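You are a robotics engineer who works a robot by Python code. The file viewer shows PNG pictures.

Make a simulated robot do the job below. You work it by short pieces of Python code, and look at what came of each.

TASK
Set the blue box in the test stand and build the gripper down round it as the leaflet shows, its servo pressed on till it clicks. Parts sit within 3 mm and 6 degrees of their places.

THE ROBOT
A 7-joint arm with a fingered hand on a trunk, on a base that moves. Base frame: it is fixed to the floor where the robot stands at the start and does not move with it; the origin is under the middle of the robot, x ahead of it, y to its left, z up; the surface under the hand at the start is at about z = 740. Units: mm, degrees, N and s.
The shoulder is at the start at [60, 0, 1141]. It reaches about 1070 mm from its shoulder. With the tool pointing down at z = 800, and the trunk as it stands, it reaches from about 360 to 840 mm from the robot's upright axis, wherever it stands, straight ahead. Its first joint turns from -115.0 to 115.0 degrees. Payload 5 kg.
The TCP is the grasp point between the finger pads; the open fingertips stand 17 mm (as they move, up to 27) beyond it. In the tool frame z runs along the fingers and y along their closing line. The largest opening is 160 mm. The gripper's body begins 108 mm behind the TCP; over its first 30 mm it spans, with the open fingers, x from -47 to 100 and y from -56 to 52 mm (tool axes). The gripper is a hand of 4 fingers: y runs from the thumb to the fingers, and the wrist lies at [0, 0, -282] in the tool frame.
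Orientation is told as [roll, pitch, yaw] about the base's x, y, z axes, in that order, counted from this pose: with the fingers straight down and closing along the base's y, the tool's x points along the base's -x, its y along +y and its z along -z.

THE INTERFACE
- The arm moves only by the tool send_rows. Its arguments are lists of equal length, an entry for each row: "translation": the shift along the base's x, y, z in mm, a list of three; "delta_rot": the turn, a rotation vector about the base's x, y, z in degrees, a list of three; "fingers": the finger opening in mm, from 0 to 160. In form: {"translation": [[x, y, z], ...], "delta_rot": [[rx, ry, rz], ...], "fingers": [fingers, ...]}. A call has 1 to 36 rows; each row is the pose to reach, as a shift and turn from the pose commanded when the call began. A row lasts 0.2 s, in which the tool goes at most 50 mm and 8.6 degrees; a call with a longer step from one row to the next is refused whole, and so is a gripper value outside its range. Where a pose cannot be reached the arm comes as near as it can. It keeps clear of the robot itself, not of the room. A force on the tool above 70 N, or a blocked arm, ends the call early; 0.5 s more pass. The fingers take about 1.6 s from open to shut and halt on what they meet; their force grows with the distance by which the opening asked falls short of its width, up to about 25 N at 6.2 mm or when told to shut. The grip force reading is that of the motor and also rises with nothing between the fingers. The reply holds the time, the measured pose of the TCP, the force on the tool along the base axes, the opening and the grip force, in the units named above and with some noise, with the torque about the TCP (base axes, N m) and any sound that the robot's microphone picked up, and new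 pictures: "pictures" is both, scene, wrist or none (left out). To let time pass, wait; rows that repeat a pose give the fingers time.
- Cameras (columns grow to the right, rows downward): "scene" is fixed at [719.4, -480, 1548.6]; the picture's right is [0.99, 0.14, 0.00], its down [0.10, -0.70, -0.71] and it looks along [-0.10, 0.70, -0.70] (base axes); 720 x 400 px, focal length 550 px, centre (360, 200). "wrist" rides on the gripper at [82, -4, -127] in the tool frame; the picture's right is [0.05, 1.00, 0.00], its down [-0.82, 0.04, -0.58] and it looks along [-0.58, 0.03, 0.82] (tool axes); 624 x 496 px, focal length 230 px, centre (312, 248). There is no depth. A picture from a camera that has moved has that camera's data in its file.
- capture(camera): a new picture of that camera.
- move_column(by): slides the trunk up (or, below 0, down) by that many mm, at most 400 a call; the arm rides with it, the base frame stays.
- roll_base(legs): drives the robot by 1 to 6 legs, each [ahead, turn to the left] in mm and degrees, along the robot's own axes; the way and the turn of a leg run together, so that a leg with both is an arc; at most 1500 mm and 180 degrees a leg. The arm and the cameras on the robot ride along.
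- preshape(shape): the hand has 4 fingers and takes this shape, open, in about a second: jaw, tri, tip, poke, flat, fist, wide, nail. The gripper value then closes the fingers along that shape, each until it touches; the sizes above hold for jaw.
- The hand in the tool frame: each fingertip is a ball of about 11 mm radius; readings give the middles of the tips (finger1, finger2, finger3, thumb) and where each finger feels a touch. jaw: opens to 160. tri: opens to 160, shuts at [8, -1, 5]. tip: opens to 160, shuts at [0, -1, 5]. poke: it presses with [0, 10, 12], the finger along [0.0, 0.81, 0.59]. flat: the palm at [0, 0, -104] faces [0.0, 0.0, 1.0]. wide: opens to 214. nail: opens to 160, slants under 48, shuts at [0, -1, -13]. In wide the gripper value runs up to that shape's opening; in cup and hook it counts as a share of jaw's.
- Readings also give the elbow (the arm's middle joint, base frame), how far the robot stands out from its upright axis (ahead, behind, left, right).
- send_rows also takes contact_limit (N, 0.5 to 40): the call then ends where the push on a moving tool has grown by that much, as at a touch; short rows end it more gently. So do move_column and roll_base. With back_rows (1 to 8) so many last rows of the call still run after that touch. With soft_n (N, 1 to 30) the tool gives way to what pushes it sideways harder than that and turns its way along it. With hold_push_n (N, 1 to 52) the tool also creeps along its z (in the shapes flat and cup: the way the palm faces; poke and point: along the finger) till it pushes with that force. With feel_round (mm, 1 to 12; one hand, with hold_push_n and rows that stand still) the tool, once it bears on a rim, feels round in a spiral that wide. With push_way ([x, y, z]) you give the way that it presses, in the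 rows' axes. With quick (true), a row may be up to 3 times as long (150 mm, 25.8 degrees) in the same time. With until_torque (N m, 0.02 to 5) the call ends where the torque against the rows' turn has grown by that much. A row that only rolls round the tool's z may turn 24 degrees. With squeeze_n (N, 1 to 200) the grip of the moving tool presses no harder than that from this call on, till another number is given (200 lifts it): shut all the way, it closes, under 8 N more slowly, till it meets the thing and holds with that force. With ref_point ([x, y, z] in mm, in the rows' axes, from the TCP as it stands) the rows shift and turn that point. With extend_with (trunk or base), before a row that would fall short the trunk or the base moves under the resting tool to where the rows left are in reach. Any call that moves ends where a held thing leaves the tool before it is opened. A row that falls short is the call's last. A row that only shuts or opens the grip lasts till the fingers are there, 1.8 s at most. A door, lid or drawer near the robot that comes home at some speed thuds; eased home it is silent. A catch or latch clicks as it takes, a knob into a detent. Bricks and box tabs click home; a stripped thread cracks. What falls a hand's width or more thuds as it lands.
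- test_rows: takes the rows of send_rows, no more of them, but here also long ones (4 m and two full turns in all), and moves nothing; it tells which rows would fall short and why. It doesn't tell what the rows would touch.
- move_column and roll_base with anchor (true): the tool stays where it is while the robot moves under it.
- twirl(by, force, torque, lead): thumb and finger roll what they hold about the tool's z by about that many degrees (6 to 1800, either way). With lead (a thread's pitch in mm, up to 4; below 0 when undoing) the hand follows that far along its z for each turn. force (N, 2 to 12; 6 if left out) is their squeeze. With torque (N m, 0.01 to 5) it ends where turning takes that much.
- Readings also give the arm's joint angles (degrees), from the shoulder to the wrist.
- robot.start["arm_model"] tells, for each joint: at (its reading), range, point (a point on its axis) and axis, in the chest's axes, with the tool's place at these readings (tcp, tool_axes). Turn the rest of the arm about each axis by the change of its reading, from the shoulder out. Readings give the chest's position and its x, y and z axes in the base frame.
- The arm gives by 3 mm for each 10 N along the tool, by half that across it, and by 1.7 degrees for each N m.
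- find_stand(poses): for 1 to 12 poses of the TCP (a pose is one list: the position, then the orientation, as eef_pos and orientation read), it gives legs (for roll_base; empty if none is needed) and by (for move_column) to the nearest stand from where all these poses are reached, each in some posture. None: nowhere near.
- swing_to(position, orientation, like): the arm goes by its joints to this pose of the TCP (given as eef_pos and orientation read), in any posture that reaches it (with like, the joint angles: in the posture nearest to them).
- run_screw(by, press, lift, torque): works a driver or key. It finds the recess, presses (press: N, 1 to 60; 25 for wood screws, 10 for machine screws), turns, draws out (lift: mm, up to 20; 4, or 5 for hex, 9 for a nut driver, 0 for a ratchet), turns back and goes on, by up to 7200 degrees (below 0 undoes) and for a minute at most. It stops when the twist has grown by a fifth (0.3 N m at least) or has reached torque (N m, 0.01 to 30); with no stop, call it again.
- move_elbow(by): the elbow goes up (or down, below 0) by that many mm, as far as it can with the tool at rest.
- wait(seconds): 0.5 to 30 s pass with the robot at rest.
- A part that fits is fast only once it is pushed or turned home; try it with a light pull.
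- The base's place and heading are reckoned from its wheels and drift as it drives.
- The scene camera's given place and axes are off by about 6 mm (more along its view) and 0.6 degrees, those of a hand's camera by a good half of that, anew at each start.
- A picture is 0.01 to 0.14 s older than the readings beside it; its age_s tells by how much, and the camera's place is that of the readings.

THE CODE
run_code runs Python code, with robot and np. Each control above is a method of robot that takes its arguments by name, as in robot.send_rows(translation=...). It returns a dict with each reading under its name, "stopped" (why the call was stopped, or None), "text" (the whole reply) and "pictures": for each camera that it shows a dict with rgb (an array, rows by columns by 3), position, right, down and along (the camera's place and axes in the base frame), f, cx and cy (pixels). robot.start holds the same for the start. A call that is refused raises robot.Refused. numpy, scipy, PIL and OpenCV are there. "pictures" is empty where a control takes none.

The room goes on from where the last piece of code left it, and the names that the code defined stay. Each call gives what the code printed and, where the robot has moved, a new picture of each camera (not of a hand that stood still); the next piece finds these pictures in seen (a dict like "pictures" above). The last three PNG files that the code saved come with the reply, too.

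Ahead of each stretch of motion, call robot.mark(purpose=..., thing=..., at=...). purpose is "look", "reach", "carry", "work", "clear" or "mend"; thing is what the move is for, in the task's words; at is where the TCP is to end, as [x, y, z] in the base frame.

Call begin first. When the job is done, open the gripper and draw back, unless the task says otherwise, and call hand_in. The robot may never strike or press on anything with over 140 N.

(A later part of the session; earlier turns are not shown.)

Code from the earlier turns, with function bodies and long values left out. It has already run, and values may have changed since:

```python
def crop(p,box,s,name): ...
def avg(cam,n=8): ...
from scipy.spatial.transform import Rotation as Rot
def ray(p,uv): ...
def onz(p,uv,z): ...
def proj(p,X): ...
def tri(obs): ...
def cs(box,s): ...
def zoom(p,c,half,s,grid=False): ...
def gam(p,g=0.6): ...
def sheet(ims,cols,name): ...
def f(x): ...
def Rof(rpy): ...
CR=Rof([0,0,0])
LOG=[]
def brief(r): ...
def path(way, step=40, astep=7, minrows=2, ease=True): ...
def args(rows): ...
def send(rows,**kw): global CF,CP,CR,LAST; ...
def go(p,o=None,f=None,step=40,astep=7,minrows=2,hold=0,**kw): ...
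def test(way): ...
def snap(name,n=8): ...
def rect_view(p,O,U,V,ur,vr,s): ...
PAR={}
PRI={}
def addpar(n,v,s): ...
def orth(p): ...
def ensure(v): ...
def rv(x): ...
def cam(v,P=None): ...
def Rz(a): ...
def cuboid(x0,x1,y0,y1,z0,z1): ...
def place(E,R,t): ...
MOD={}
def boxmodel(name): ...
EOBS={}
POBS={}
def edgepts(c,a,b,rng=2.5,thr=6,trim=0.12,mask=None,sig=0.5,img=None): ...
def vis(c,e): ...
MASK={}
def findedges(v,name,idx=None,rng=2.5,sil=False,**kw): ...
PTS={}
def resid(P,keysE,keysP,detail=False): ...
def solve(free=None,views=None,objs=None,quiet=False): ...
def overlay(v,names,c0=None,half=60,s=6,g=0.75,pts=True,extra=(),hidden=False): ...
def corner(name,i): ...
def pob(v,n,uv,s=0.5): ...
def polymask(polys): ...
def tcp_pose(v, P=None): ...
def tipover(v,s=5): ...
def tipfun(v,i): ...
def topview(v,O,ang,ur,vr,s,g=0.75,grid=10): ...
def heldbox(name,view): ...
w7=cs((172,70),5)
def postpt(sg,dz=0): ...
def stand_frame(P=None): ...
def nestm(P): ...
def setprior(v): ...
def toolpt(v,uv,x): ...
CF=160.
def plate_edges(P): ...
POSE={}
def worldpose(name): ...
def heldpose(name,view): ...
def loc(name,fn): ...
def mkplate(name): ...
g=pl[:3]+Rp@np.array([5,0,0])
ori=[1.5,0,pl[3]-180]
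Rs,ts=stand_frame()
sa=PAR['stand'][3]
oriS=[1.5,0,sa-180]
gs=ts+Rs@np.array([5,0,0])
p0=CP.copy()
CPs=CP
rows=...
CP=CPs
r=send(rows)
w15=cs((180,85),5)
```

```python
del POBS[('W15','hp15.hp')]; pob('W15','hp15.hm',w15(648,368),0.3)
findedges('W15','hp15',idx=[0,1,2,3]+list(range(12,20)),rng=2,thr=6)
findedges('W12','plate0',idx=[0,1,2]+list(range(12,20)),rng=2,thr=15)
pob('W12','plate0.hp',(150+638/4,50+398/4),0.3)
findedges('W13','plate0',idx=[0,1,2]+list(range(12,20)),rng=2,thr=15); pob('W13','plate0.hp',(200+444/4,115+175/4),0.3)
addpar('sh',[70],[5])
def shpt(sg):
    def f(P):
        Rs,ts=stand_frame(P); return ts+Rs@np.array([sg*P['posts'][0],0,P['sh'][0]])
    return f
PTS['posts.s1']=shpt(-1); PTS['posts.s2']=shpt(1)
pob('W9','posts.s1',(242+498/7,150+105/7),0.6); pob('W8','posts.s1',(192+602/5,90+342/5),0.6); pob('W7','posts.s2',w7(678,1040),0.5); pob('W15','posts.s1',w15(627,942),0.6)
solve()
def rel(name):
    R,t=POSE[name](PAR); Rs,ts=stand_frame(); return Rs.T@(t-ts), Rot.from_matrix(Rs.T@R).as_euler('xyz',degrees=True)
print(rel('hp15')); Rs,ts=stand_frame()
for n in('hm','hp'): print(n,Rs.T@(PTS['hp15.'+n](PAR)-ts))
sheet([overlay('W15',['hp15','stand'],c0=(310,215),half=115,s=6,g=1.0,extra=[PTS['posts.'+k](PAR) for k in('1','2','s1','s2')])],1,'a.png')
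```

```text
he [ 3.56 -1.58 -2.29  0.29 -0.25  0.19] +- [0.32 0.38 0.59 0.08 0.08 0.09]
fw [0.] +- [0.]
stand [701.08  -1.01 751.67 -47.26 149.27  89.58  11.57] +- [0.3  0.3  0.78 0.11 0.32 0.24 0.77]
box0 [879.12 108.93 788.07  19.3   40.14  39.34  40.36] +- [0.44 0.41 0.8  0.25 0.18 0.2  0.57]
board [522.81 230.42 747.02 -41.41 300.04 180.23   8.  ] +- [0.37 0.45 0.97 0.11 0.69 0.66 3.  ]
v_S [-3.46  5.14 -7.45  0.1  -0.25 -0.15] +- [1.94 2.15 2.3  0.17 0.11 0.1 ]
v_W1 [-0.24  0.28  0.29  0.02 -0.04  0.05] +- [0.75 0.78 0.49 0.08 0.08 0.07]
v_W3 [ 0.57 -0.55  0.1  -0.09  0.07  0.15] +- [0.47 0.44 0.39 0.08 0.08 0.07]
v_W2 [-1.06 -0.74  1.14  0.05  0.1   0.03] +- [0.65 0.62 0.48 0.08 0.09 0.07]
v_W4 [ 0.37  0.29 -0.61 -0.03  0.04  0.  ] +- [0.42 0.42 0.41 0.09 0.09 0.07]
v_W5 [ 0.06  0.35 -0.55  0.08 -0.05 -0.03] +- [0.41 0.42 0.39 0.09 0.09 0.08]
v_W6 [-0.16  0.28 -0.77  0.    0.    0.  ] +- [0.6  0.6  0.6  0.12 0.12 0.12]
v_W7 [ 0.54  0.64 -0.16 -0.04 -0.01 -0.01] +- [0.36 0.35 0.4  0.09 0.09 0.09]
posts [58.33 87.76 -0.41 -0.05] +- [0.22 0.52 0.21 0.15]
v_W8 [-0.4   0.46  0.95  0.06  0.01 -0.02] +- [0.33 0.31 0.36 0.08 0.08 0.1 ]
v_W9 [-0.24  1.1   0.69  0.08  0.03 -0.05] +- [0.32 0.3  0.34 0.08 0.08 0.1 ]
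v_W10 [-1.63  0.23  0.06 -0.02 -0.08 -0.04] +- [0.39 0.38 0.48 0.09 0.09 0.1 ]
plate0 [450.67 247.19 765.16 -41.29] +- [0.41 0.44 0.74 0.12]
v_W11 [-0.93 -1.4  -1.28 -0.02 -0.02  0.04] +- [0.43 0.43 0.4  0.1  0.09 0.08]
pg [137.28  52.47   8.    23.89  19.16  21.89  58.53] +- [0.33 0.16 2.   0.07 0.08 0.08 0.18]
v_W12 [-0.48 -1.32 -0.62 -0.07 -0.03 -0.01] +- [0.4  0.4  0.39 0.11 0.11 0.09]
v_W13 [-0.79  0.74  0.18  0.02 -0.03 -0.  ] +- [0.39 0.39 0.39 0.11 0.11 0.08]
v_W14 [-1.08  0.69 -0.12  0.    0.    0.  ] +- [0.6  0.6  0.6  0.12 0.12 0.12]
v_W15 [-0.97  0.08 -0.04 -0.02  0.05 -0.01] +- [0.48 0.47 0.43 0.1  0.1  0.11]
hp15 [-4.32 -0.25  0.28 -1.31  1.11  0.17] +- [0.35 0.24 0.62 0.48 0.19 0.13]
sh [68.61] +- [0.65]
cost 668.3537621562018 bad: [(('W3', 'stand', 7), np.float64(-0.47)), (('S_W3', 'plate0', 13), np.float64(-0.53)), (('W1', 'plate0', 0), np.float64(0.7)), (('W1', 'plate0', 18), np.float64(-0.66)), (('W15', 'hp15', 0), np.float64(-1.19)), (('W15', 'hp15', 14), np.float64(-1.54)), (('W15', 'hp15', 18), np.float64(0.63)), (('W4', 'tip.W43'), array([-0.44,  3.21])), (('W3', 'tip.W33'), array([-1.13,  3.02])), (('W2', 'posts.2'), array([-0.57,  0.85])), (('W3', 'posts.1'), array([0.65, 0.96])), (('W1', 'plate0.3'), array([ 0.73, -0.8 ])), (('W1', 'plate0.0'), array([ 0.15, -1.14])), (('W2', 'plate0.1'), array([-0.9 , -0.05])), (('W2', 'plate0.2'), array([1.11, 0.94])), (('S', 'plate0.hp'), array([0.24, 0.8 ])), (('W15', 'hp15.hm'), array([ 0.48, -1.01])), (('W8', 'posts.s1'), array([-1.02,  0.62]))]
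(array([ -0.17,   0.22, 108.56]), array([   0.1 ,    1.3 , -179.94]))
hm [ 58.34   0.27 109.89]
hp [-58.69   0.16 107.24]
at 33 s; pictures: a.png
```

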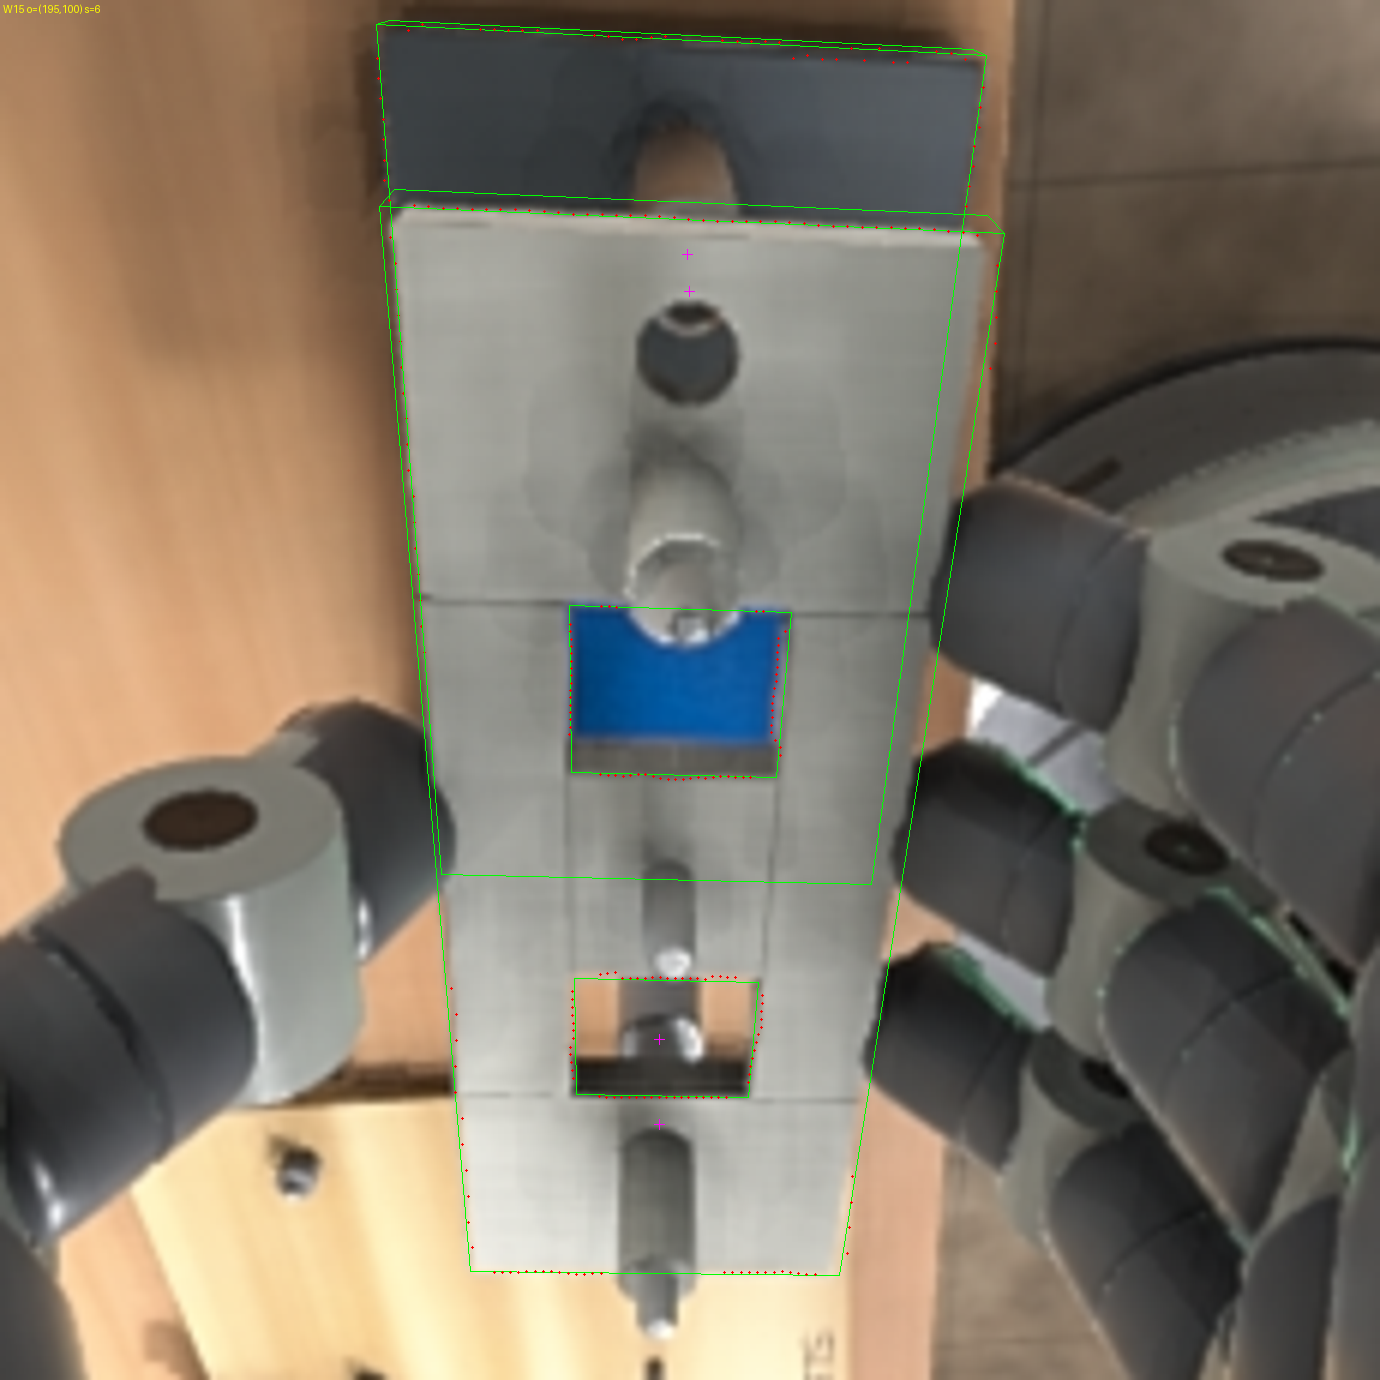

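```python
for i in(3,0,14,18): EOBS.pop(('W15','hp15',i),None)
PRI['hp15']=(np.array([-5,-0.5,2.5,-1.5,0,0]),np.array([2,2,.5,1.0,.3,2]))
solve(quiet=True); print(PAR['hp15'],PAR['pg'],rel('hp15')); Rs,ts=stand_frame()
off=rel('hp15')[0]; dz=off[2]-8-PAR['sh'][0]; print('to go',dz,'pins at',off[2]-8-PAR['posts'][1])
p0=CP-Rs@np.array([off[0],off[1],0])
rows=[(p0+[0,0,-z],CR,0) for z in list(np.arange(4,dz-3,4))+[dz-2,dz,dz+1.5,dz+3]]
r=send(rows,contact_limit=4)
print(p0[2]-dz)
W16=snap('W16'); setprior('W16')
sheet([overlay('W16',['stand'],c0=(310,215),half=115,s=6,g=1.0,extra=[PTS['posts.'+k](PAR) for k in('1','2')])],1,'a.png')
```

```text
[-5.38 -0.49  2.09 -1.67  0.44 -0.11] [137.23  52.66   8.    23.94  19.23  21.89  58.62] (array([ -1.19,   0.45, 107.03]), array([ -0.27,   0.64, 179.77]))
to go 30.41845753999729 pins at 11.276387548536363
t 35.1 stop: stopped in row 10: the force on the tool changed by as much as was asked; the commanded pose now lies on the row's line, as far along as the tool got | eef [704.0, -5.4, 833.4] [1.3, 0.2, 132.6] | cmd [704.   -5.4 833.4] [  1.5    0.   132.75] | F [-1.4, -0.3, 1.0] M [0.01, -0.04, 0.0] | w 47.6 g 16.0
    fingertips: [[29.6, 34.0, 6.0], [0.1, 34.5, 6.1], [-30.0, 33.6, 6.1], [-0.5, -36.1, 3.9]]
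    touch: [[29.6, 24.8, 5.4], [-0.4, 25.3, 5.4], [-30.0, 25.2, 5.2], [0.2, -27.4, 4.0]]
    joint angles: [-27.8, 47.2, -36.1, 102.9, 24.1, 50.4, 96.2]
    joints allow a turn about the tool's z of: [130.0, -330.0]
    stopped in row 10: the force on the tool changed by as much as was asked; the commanded pose now lies on the row's line, as far along as the tool got
831.5815424600028
W16 cam->tcp [705.23  -3.82 833.74] eef [704.0, -5.4, 833.4] cmd [704.   -5.4 833.4]
at 35 s; pictures: scene, wrist, a.png
```

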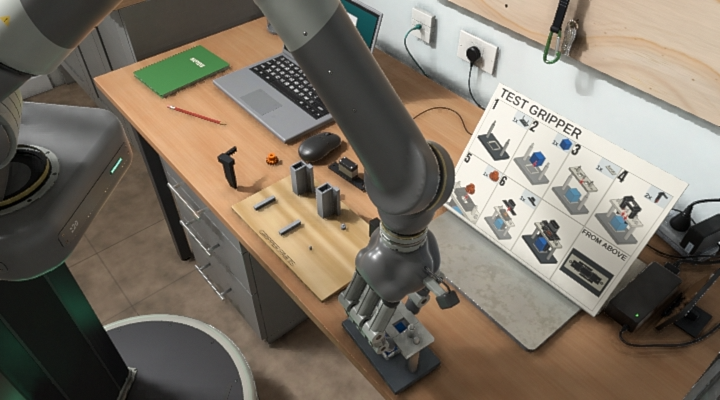

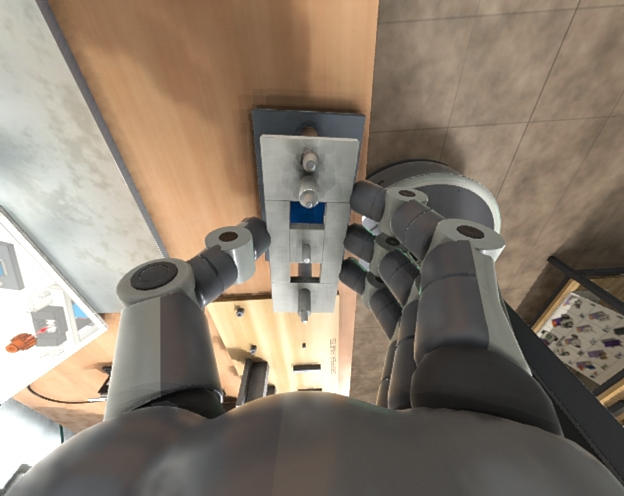

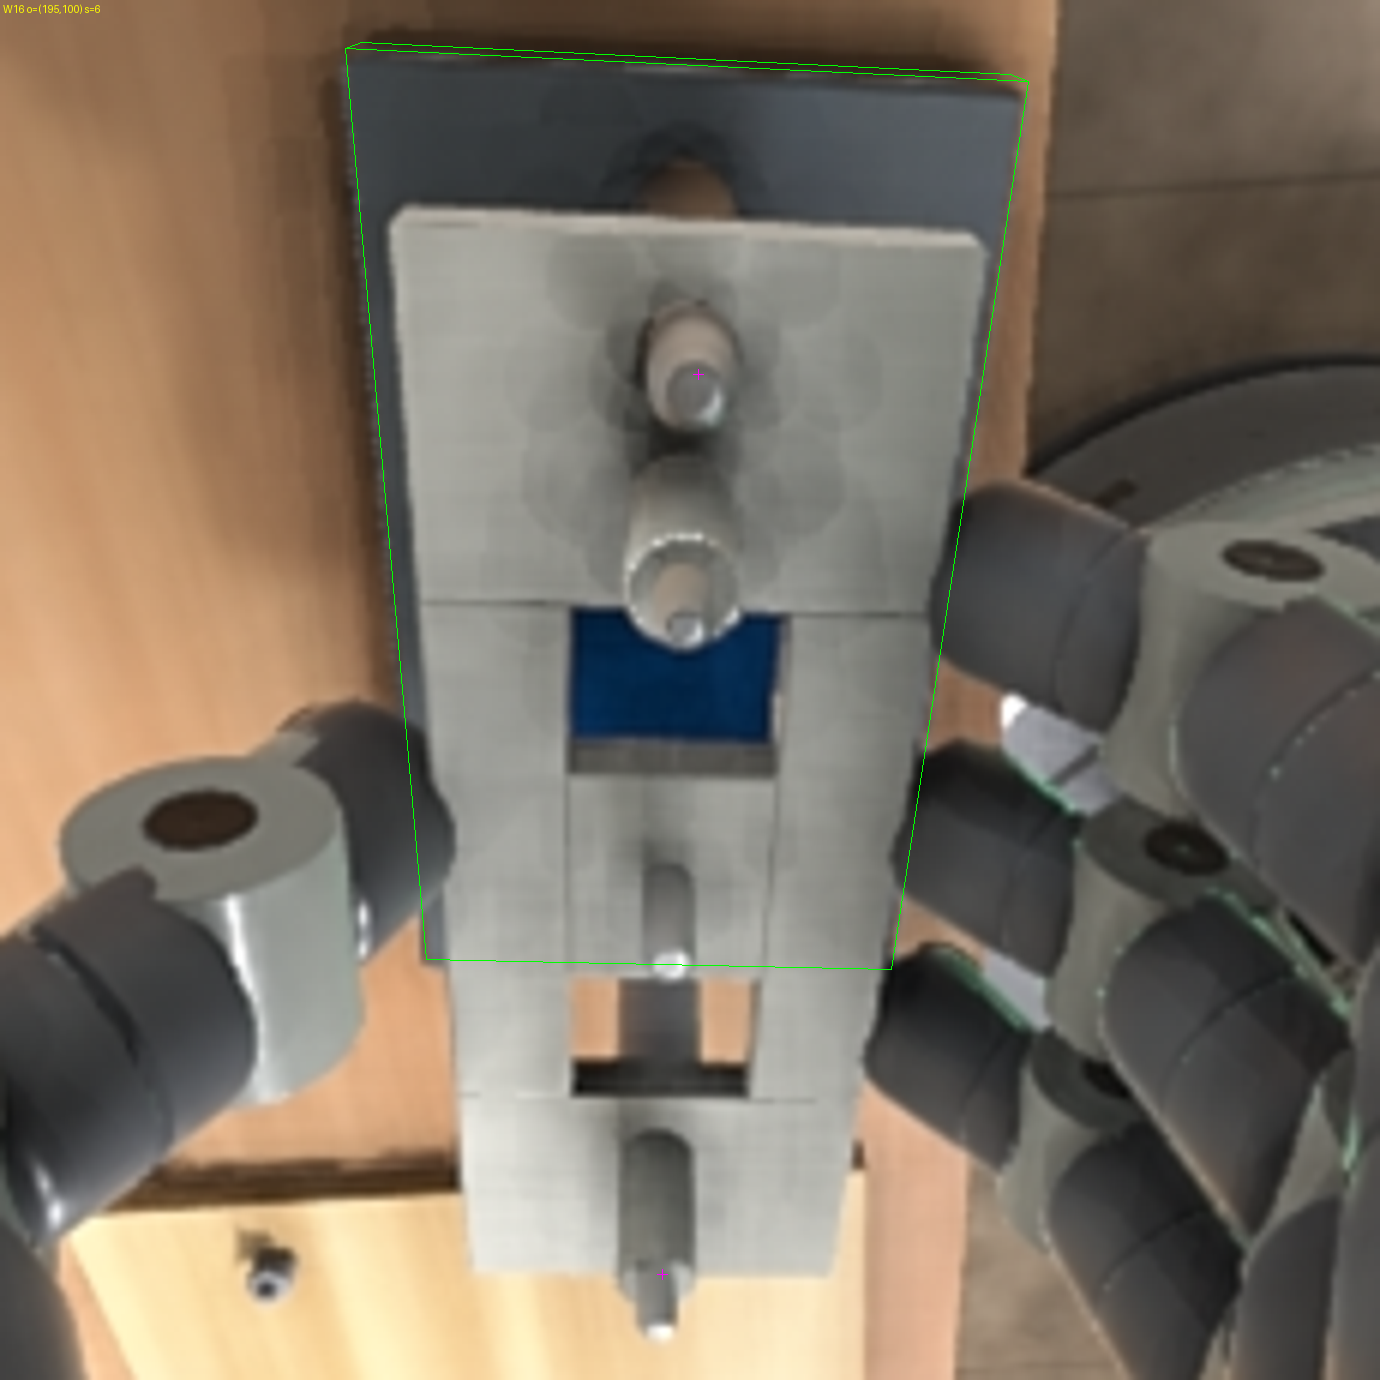

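```python
def send(rows,**kw):
    global CP,CR,CF,LAST
    start=CP.copy()
    r=robot.send_rows(**args(rows),**kw); LAST=r
    if r['stopped'] is None and 'hold_push_n' not in kw and 'soft_n' not in kw:
        CP,CR,CF=rows[-1][0].copy(),rows[-1][1],rows[-1][2]
    elif 'hold_push_n' in kw or 'soft_n' in kw:
        CP=np.array(r['eef_pos'],float); CR=rows[-1][1]; CF=rows[-1][2]
    else:
        e=np.array(r['eef_pos'],float); pts=[start]+[q[0] for q in rows]; best=None
        for i in range(len(rows)):
            a,b=pts[i],pts[i+1]; u=np.clip((e-a)@(b-a)/max((b-a)@(b-a),1e-9),0,1); q=a+u*(b-a)
            if best is None or np.linalg.norm(q-e)<best[0]: best=(np.linalg.norm(q-e),q,i)
        CP=best[1]; CR=rows[best[2]][1]; CF=rows[best[2]][2]
    LOG.append((CP.copy(),CR,{k:v for k,v in r.items() if k!='pictures'}))
    brief(r); return r
CP=np.array([p0[0],p0[1],833.0]); p0=CP.copy()
robot.mark(purpose="clear",thing="white plate",at=[p0[0],p0[1],900])
r=send([(p0,CR,66.)])
rows=path([(p0+[0,0,67],CR,70)],step=25)
r=send(rows)
W17=snap('W17'); setprior('W17')
sheet([overlay('W17',['stand'],c0=(310,185),half=100,s=7,g=1.0,extra=[PTS['posts.'+k](PAR) for k in('1','2')])],1,'a.png')
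JB=np.array([345,305,790.]); JA=np.array([703,279,790.])
sheet([overlay(v,[],c0=JB,half=h,s=s,g=0.55) for v,h,s in[('S_W3',30,12),('W11',45,8),('W12',60,6),('W1',45,8)]],2,'b.png')
sheet([overlay(v,[],c0=JA,half=h,s=s,g=0.55) for v,h,s in[('S_W3',30,12),('W2',30,12),('W1',30,12),('W17',45,8)]],2,'c.png')
```

```text
t 36.2 stop: None | eef [703.9, -5.3, 832.9] [1.3, 0.2, 132.6] | cmd [704.3   -5.39 833.  ] [  1.5    0.   132.75] | F [0.9, 0.6, -0.5] M [-0.03, 0.04, -0.02] | w 64.5 g 0.0
    mean force: [-0.02, -0.12, 0.85]
    fingertips: [[29.6, 42.4, 5.4], [-0.2, 43.2, 6.6], [-29.5, 42.8, 5.9], [-0.5, -44.8, 4.2]]
    joint angles: [-27.8, 47.2, -36.1, 103.0, 24.1, 50.4, 96.2]
    joints allow a turn about the tool's z of: [130.0, -330.0]
t 37.6 stop: None | eef [705.6, -4.8, 900.3] [1.6, 0.2, 132.5] | cmd [704.3   -5.39 900.  ] [  1.5    0.   132.75] | F [-0.6, -0.3, 0.4] M [0.0, 0.01, -0.01] | w 68.7 g 0.0
    fingertips: [[30.6, 45.1, 5.3], [-0.5, 44.5, 5.7], [-30.2, 45.1, 5.9], [0.5, -46.5, 3.5]]
    joint angles: [-30.9, 41.2, -40.5, 102.4, 16.7, 58.3, 97.3]
    joints allow a turn about the tool's z of: [140.0, -320.0]
W17 cam->tcp [705.74  -4.67 899.58] eef [705.6, -4.8, 900.3] cmd [704.3   -5.39 900.  ]
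at 38 s; pictures: scene, wrist, a.png, b.png, c.png
```

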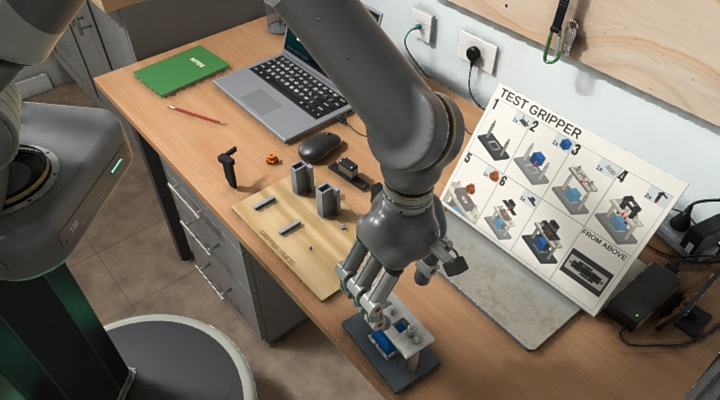

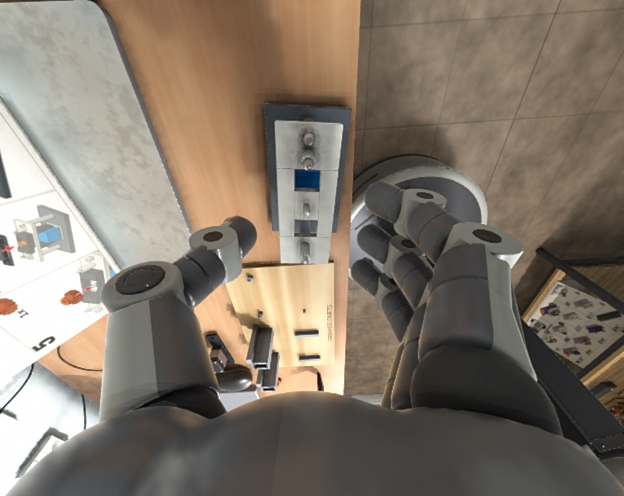

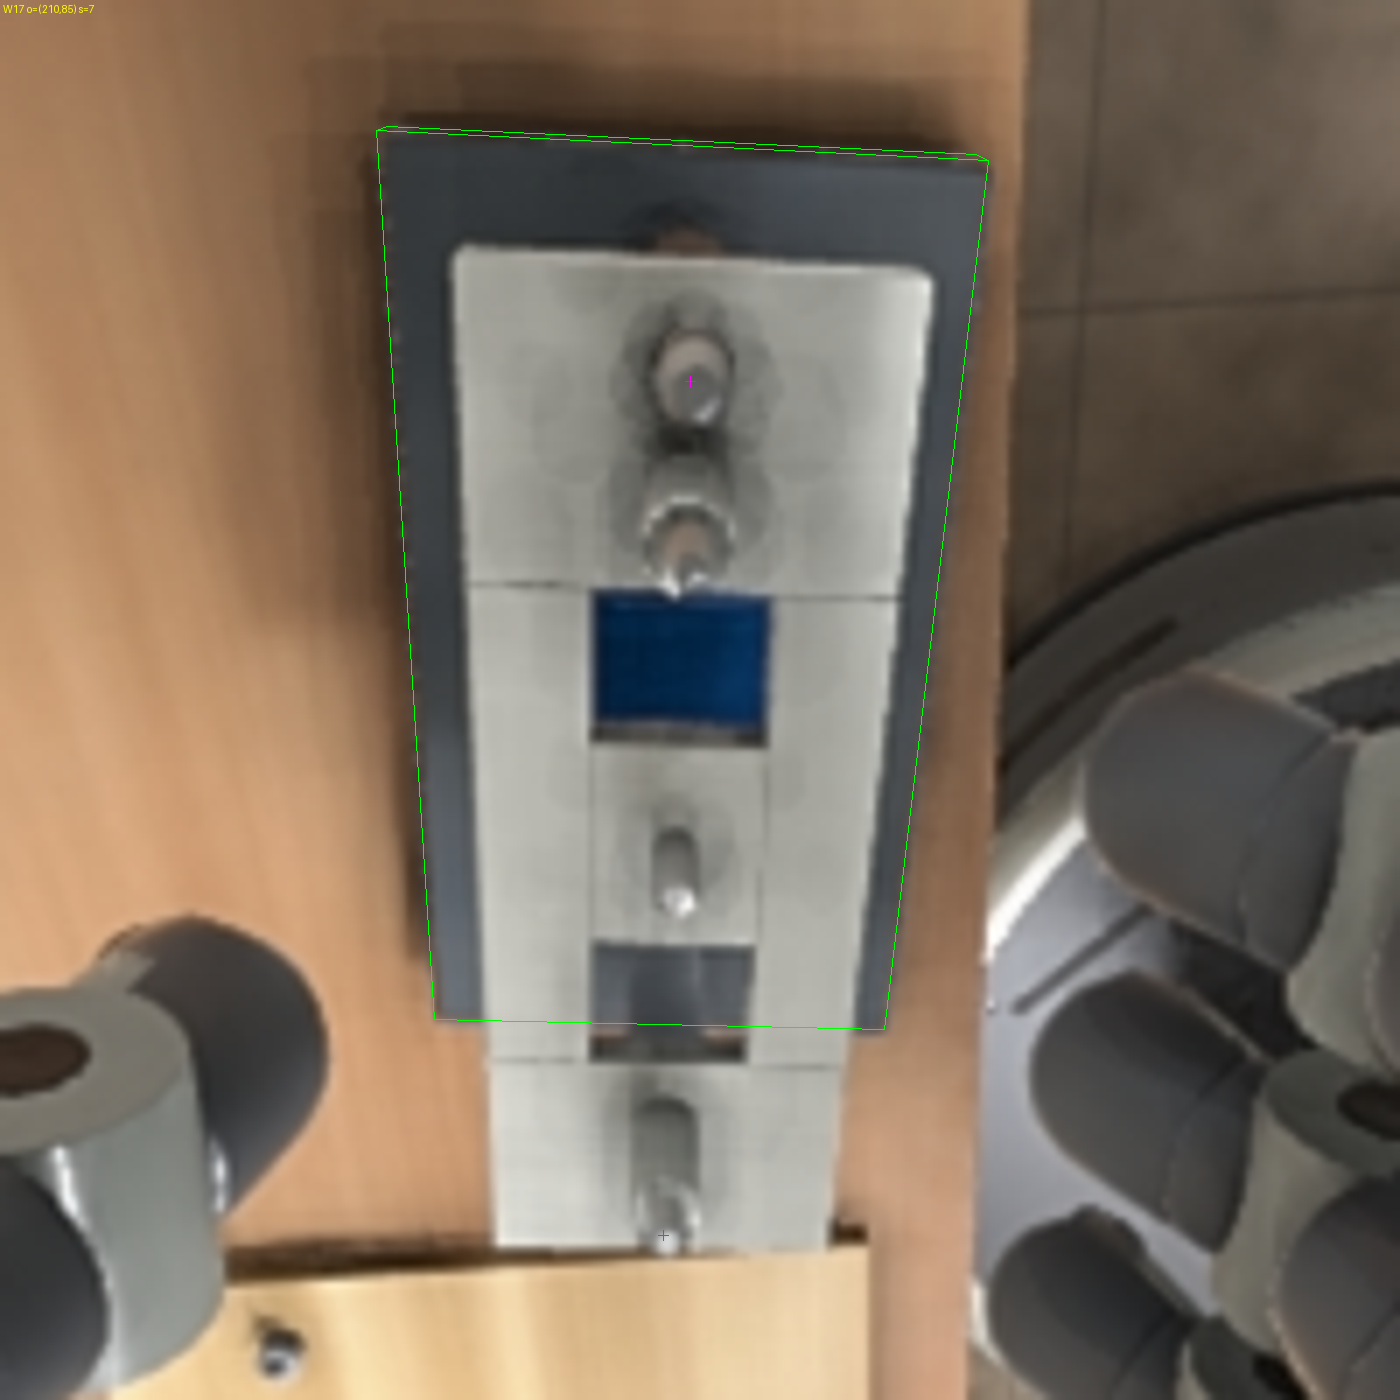

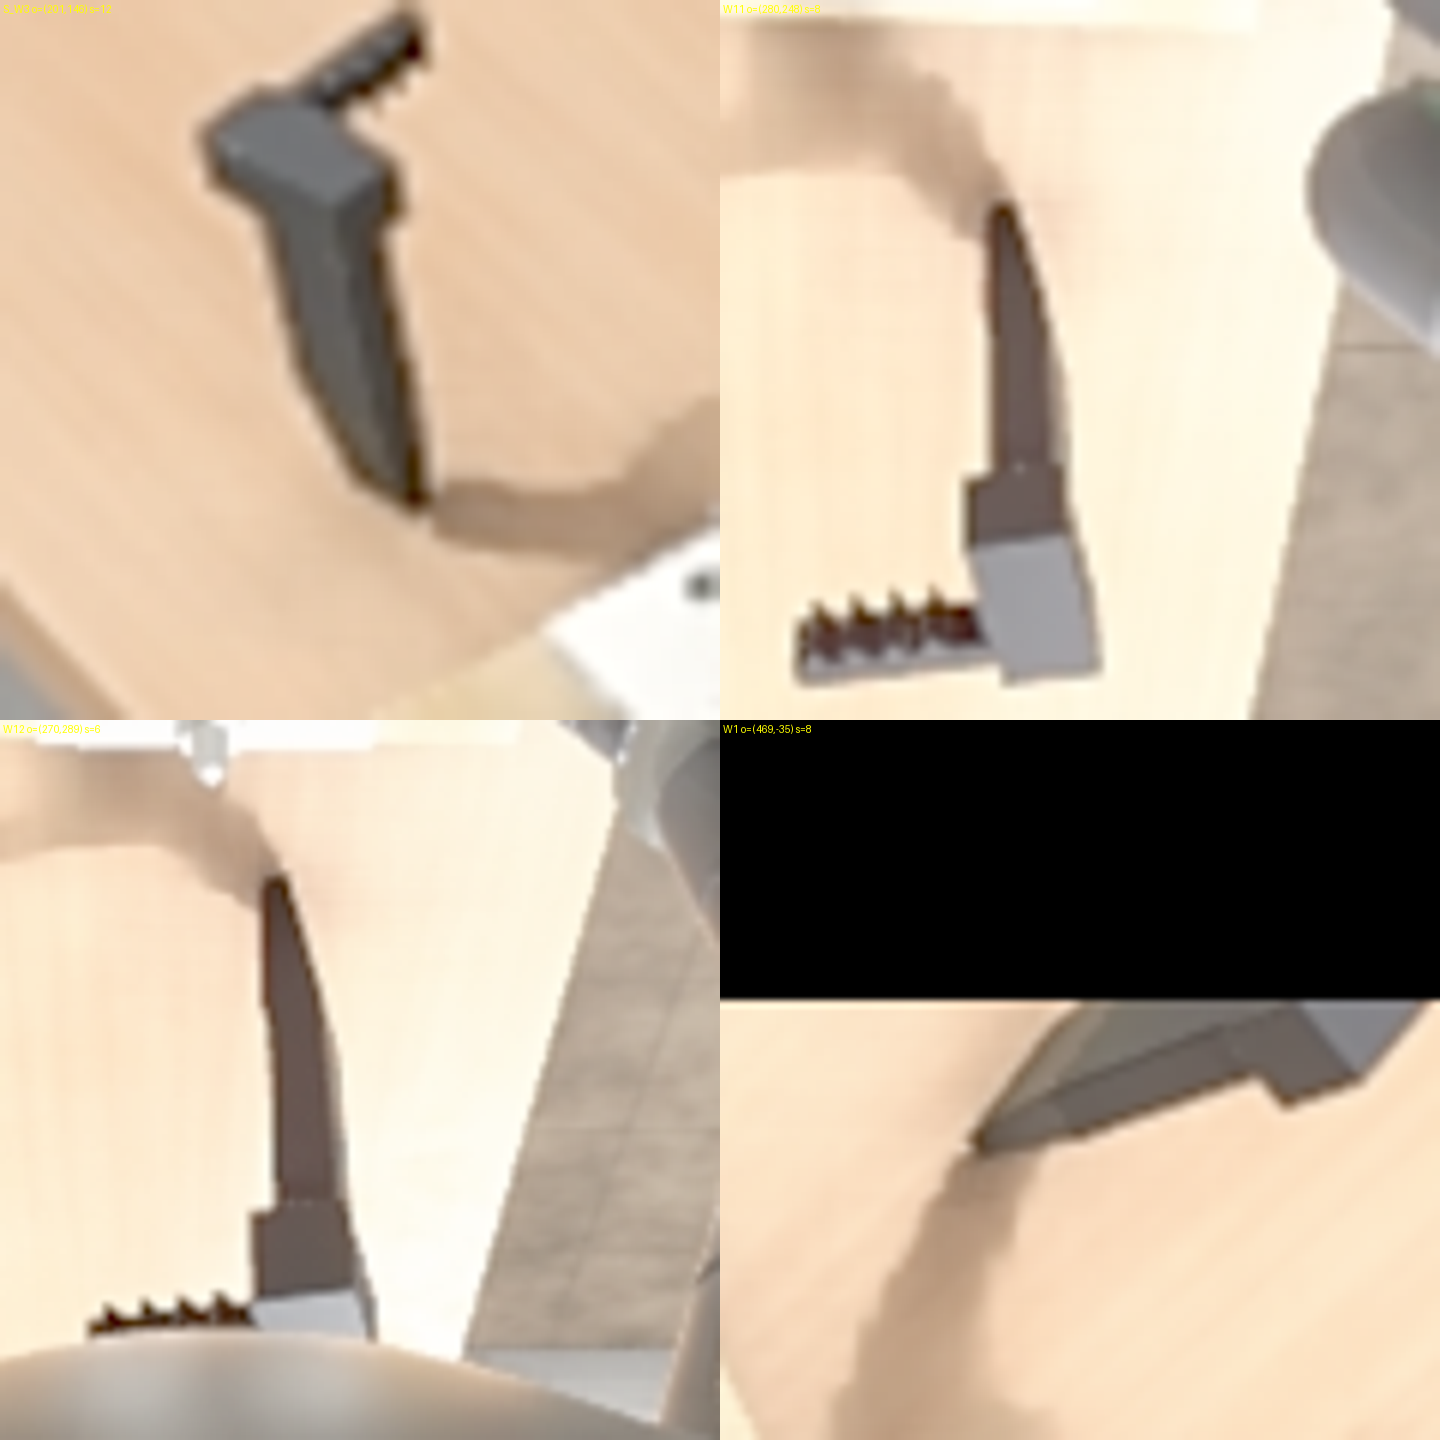

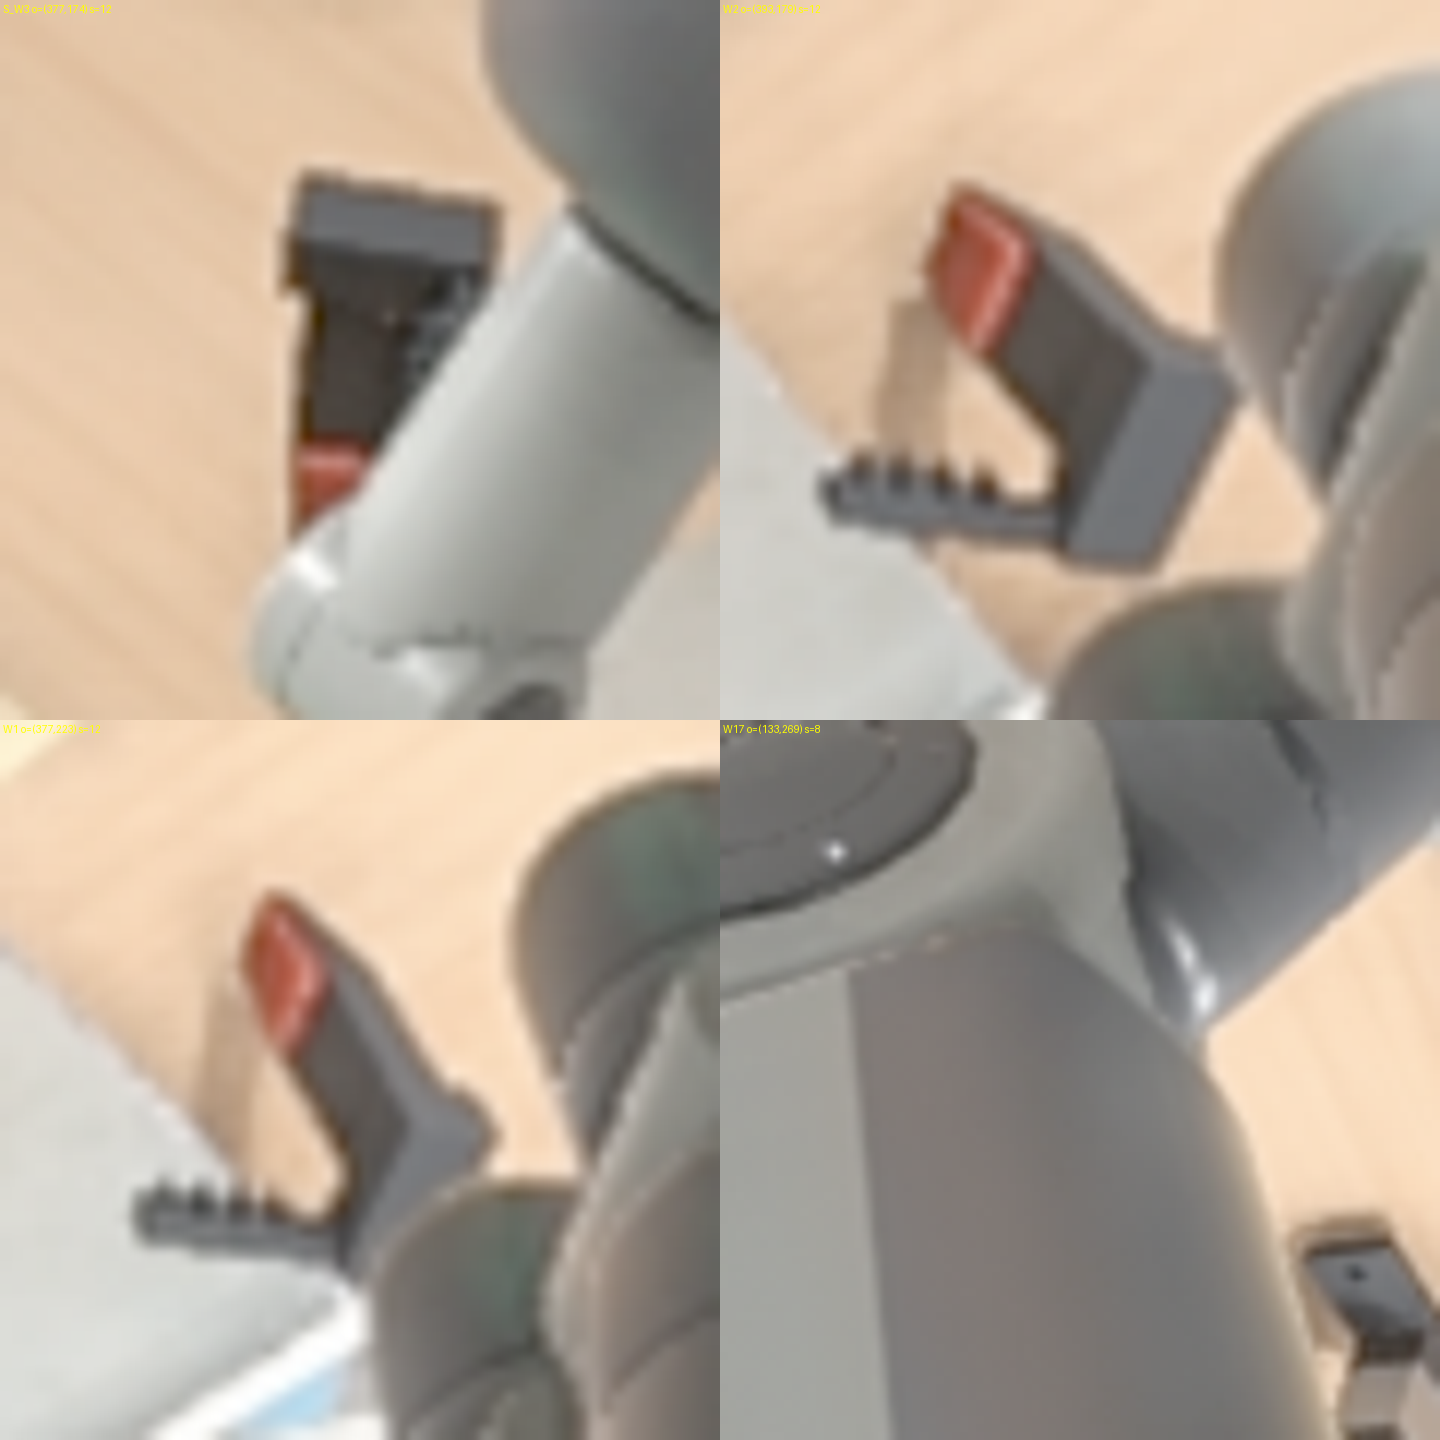

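```python
# jaw frame: x along rack, origin on the head's top front edge, y=0 the leg's middle
addpar('jg',[16,-11,21,16,3,13,17,84,36,16,10,6],[4,4,4,4,2,3,3,6,6,3,3,3])
JG=['hx','y0','y1','hh','lf','lb','lw','H','rl','ry','rh','tipb']
def jg(P): return dict(zip(JG,P['jg']))
def jaw_edges(P):
    g=jg(P); E=cuboid(-g['hx'],0,g['y0'],g['y1'],-g['hh'],0)
    E+=cuboid(-g['lb'],-g['lf'],-g['lw']/2,g['lw']/2,-g['H']+30,-g['hh'])
    E+=cuboid(0,g['rl'],g['ry'],g['y1'],-g['hh'],-g['hh']+g['rh'])
    E+=cuboid(-g['tipb'],-g['lf']+1,-g['lw']/2,g['lw']/2,-g['H'],-g['H']+1)[4:8]
    return E
def mkjaw(name):
    MOD[name]=lambda P: place(jaw_edges(P),*POSE[name](P))
    for i in range(40): PTS[f'{name}.{i}']=corner(name,i)
addpar('jB',[345,307,825,55],[20,20,20,15]); worldpose('jB'); mkjaw('jB')
addpar('jA',[703,279,825,-90],[20,20,20,15]); worldpose('jA'); mkjaw('jA')
# head top corners: 0=(back,y0) 1=(front,y0) 2=(front,y1) 3=(back,y1); bottom 4..7
a=cs((201,146),12); b=cs((280-90,248),8); c_=cs((270,280-120),6)
for n,uv in [(3,(200,140)),(0,(335,205)),(1,(388,165)),(2,(255,95))]: pob('S',f'jB.{n}',a(*uv),0.6)
for n,uv in [(1,(970,546)),(0,(1064,533)),(3,(1101,668)),(2,(1004,684)),(5,(964,480)),(4,(1060,465)),(26,(800,686)),(37,(990,204)),(36,(1013,202))]: pob('W11',f'jB.{n}',b(*uv),0.4)
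for n,uv in [(1,(254,1301)),(0,(354,1288)),(5,(251,1213)),(4,(347,1198)),(37,(263,877)),(36,(287,875))]: pob('W12',f'jB.{n}',c_(*uv),0.4)
pob('S','jB.36',a(418,512),1); pob('S','jB.26',a(408,8),1)
a=cs((377,174),12); b=cs((393-60,179),12)
for n,uv in [(0,(302,175)),(3,(500,203)),(1,(295,236))]: pob('S',f'jA.{n}',a(*uv),0.6)
for n,uv in [(1,(1152,362)),(0,(1240,392)),(3,(1157,570)),(2,(1065,555)),(26,(835,520)),(37,(962,188))]: pob('W2',f'jA.{n}',b(*uv),0.6)
fr=['jg','jA','jB']
solve(free=fr,objs=['jA','jB']); print(jg(PAR))
for it in range(2):
    for v in('W11','W12'): findedges(v,'jB',idx=[0,1,3,8,9,21]+([2,23,26] if v=='W11' else []),rng=1.5,thr=8)
    solve(free=fr,objs=['jA','jB'],quiet=it==0)
print({k:round(float(v),1) for k,v in jg(PAR).items()})
sheet([overlay(v,['jB'],c0=JB,half=h,s=s,g=0.55) for v,h,s in[('S_W10',30,12),('W11',45,8),('W12',60,6),('W1',45,8)]],2,'b.png')
sheet([overlay(v,['jA'],c0=JA,half=h,s=s,g=0.55) for v,h,s in[('S_W10',30,12),('W2',30,12),('W1',30,12)]],2,'c.png')
```

```text
jg [16.21 -8.81 23.51 15.25  5.37 13.   17.96 90.33 35.27 16.   14.33  9.18] +- [0.35 1.78 1.8  0.42 0.46 3.   2.72 1.37 0.68 3.   0.85 0.54]
jA [699.65 274.01 818.04 -96.08] +- [1.87 1.04 1.42 1.18]
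jB [324.77 342.34 801.61  61.01] +- [1.8  1.17 0.86 0.71]
cost 221.23683686322212 bad: [(('S', 'jB.3'), array([-4.9 ,  0.94])), (('S', 'jB.0'), array([-5.32,  1.79])), (('S', 'jB.1'), array([-3.87,  1.  ])), (('S', 'jB.2'), array([-3.6 ,  0.66])), (('W11', 'jB.3'), array([-0.53, -1.37])), (('W11', 'jB.2'), array([-0.22, -2.08])), (('W11', 'jB.5'), array([ 0.6 , -1.11])), (('W11', 'jB.37'), array([ 0.16, -3.67])), (('W11', 'jB.36'), array([ 0.25, -3.82])), (('W12', 'jB.0'), array([-0.83,  0.76])), (('W12', 'jB.4'), array([-0.85,  0.95])), (('S', 'jB.36'), array([-2.67,  6.09])), (('S', 'jB.26'), array([-3.8 , -0.28])), (('W2', 'jA.0'), array([ 1.95, -1.32])), (('W2', 'jA.37'), array([-0.56, -4.89]))]
{'hx': np.float64(16.208728272242066), 'y0': np.float64(-8.805908167541421), 'y1': np.float64(23.510578463238975), 'hh': np.float64(15.248863426067569), 'lf': np.float64(5.373424055447902), 'lb': np.float64(13.0), 'lw': np.float64(17.961763289809436), 'H': np.float64(90.33440542239154), 'rl': np.float64(35.26631709031407), 'ry': np.float64(16.0), 'rh': np.float64(14.327363571334459), 'tipb': np.float64(9.17991377764816)}
jg [17.91 -7.9  24.16 15.59  4.8  15.47 18.74 89.69 35.06 16.   14.73 10.21] +- [0.16 1.73 1.76 0.38 0.3  0.45 2.7  1.32 0.6  3.   0.65 0.52]
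jA [698.93 273.91 817.65 -96.54] +- [1.84 1.09 1.49 1.18]
jB [325.36 342.9  801.55  62.09] +- [1.71 1.05 0.79 0.43]
cost 305.89713458486347 bad: [(('W11', 'jB', 3), np.float64(0.67)), (('W12', 'jB', 1), np.float64(0.57)), (('S', 'jB.3'), array([-5.42,  1.29])), (('S', 'jB.0'), array([-5.7 ,  1.94])), (('S', 'jB.1'), array([-3.75,  0.66])), (('S', 'jB.2'), array([-3.61,  0.53])), (('W11', 'jB.1'), array([-0.8 ,  0.32])), (('W11', 'jB.0'), array([1.22, 0.18])), (('W11', 'jB.3'), array([ 0.48, -1.48])), (('W11', 'jB.2'), array([-0.4 , -1.91])), (('W11', 'jB.5'), array([ 0.01, -0.93])), (('W11', 'jB.4'), array([ 1.2 , -0.81])), (('W11', 'jB.37'), array([-0.85, -3.63])), (('W11', 'jB.36'), array([ 0.22, -3.98])), (('W12', 'jB.1'), array([-0.91,  0.74])), (('W12', 'jB.37'), array([-1.29,  0.56])), (('S', 'jB.36'), array([-2.47,  6.08])), (('S', 'jB.26'), array([-4.11, -0.5 ])), (('S', 'jA.0'), array([ 0.87, -0.78])), (('S', 'jA.3'), array([ 0.9 , -0.12])), (('W2', 'jA.0'), array([ 2.63, -1.11])), (('W2', 'jA.3'), array([1.01, 0.31])), (('W2', 'jA.2'), array([-0.82,  0.14])), (('W2', 'jA.37'), array([-0.62, -5.4 ]))]
{'hx': 17.9, 'y0': -7.9, 'y1': 24.2, 'hh': 15.6, 'lf': 4.8, 'lb': 15.5, 'lw': 18.7, 'H': 89.7, 'rl': 35.1, 'ry': 16.0, 'rh': 14.7, 'tipb': 10.2}
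at 38 s; pictures: b.png, c.png
```

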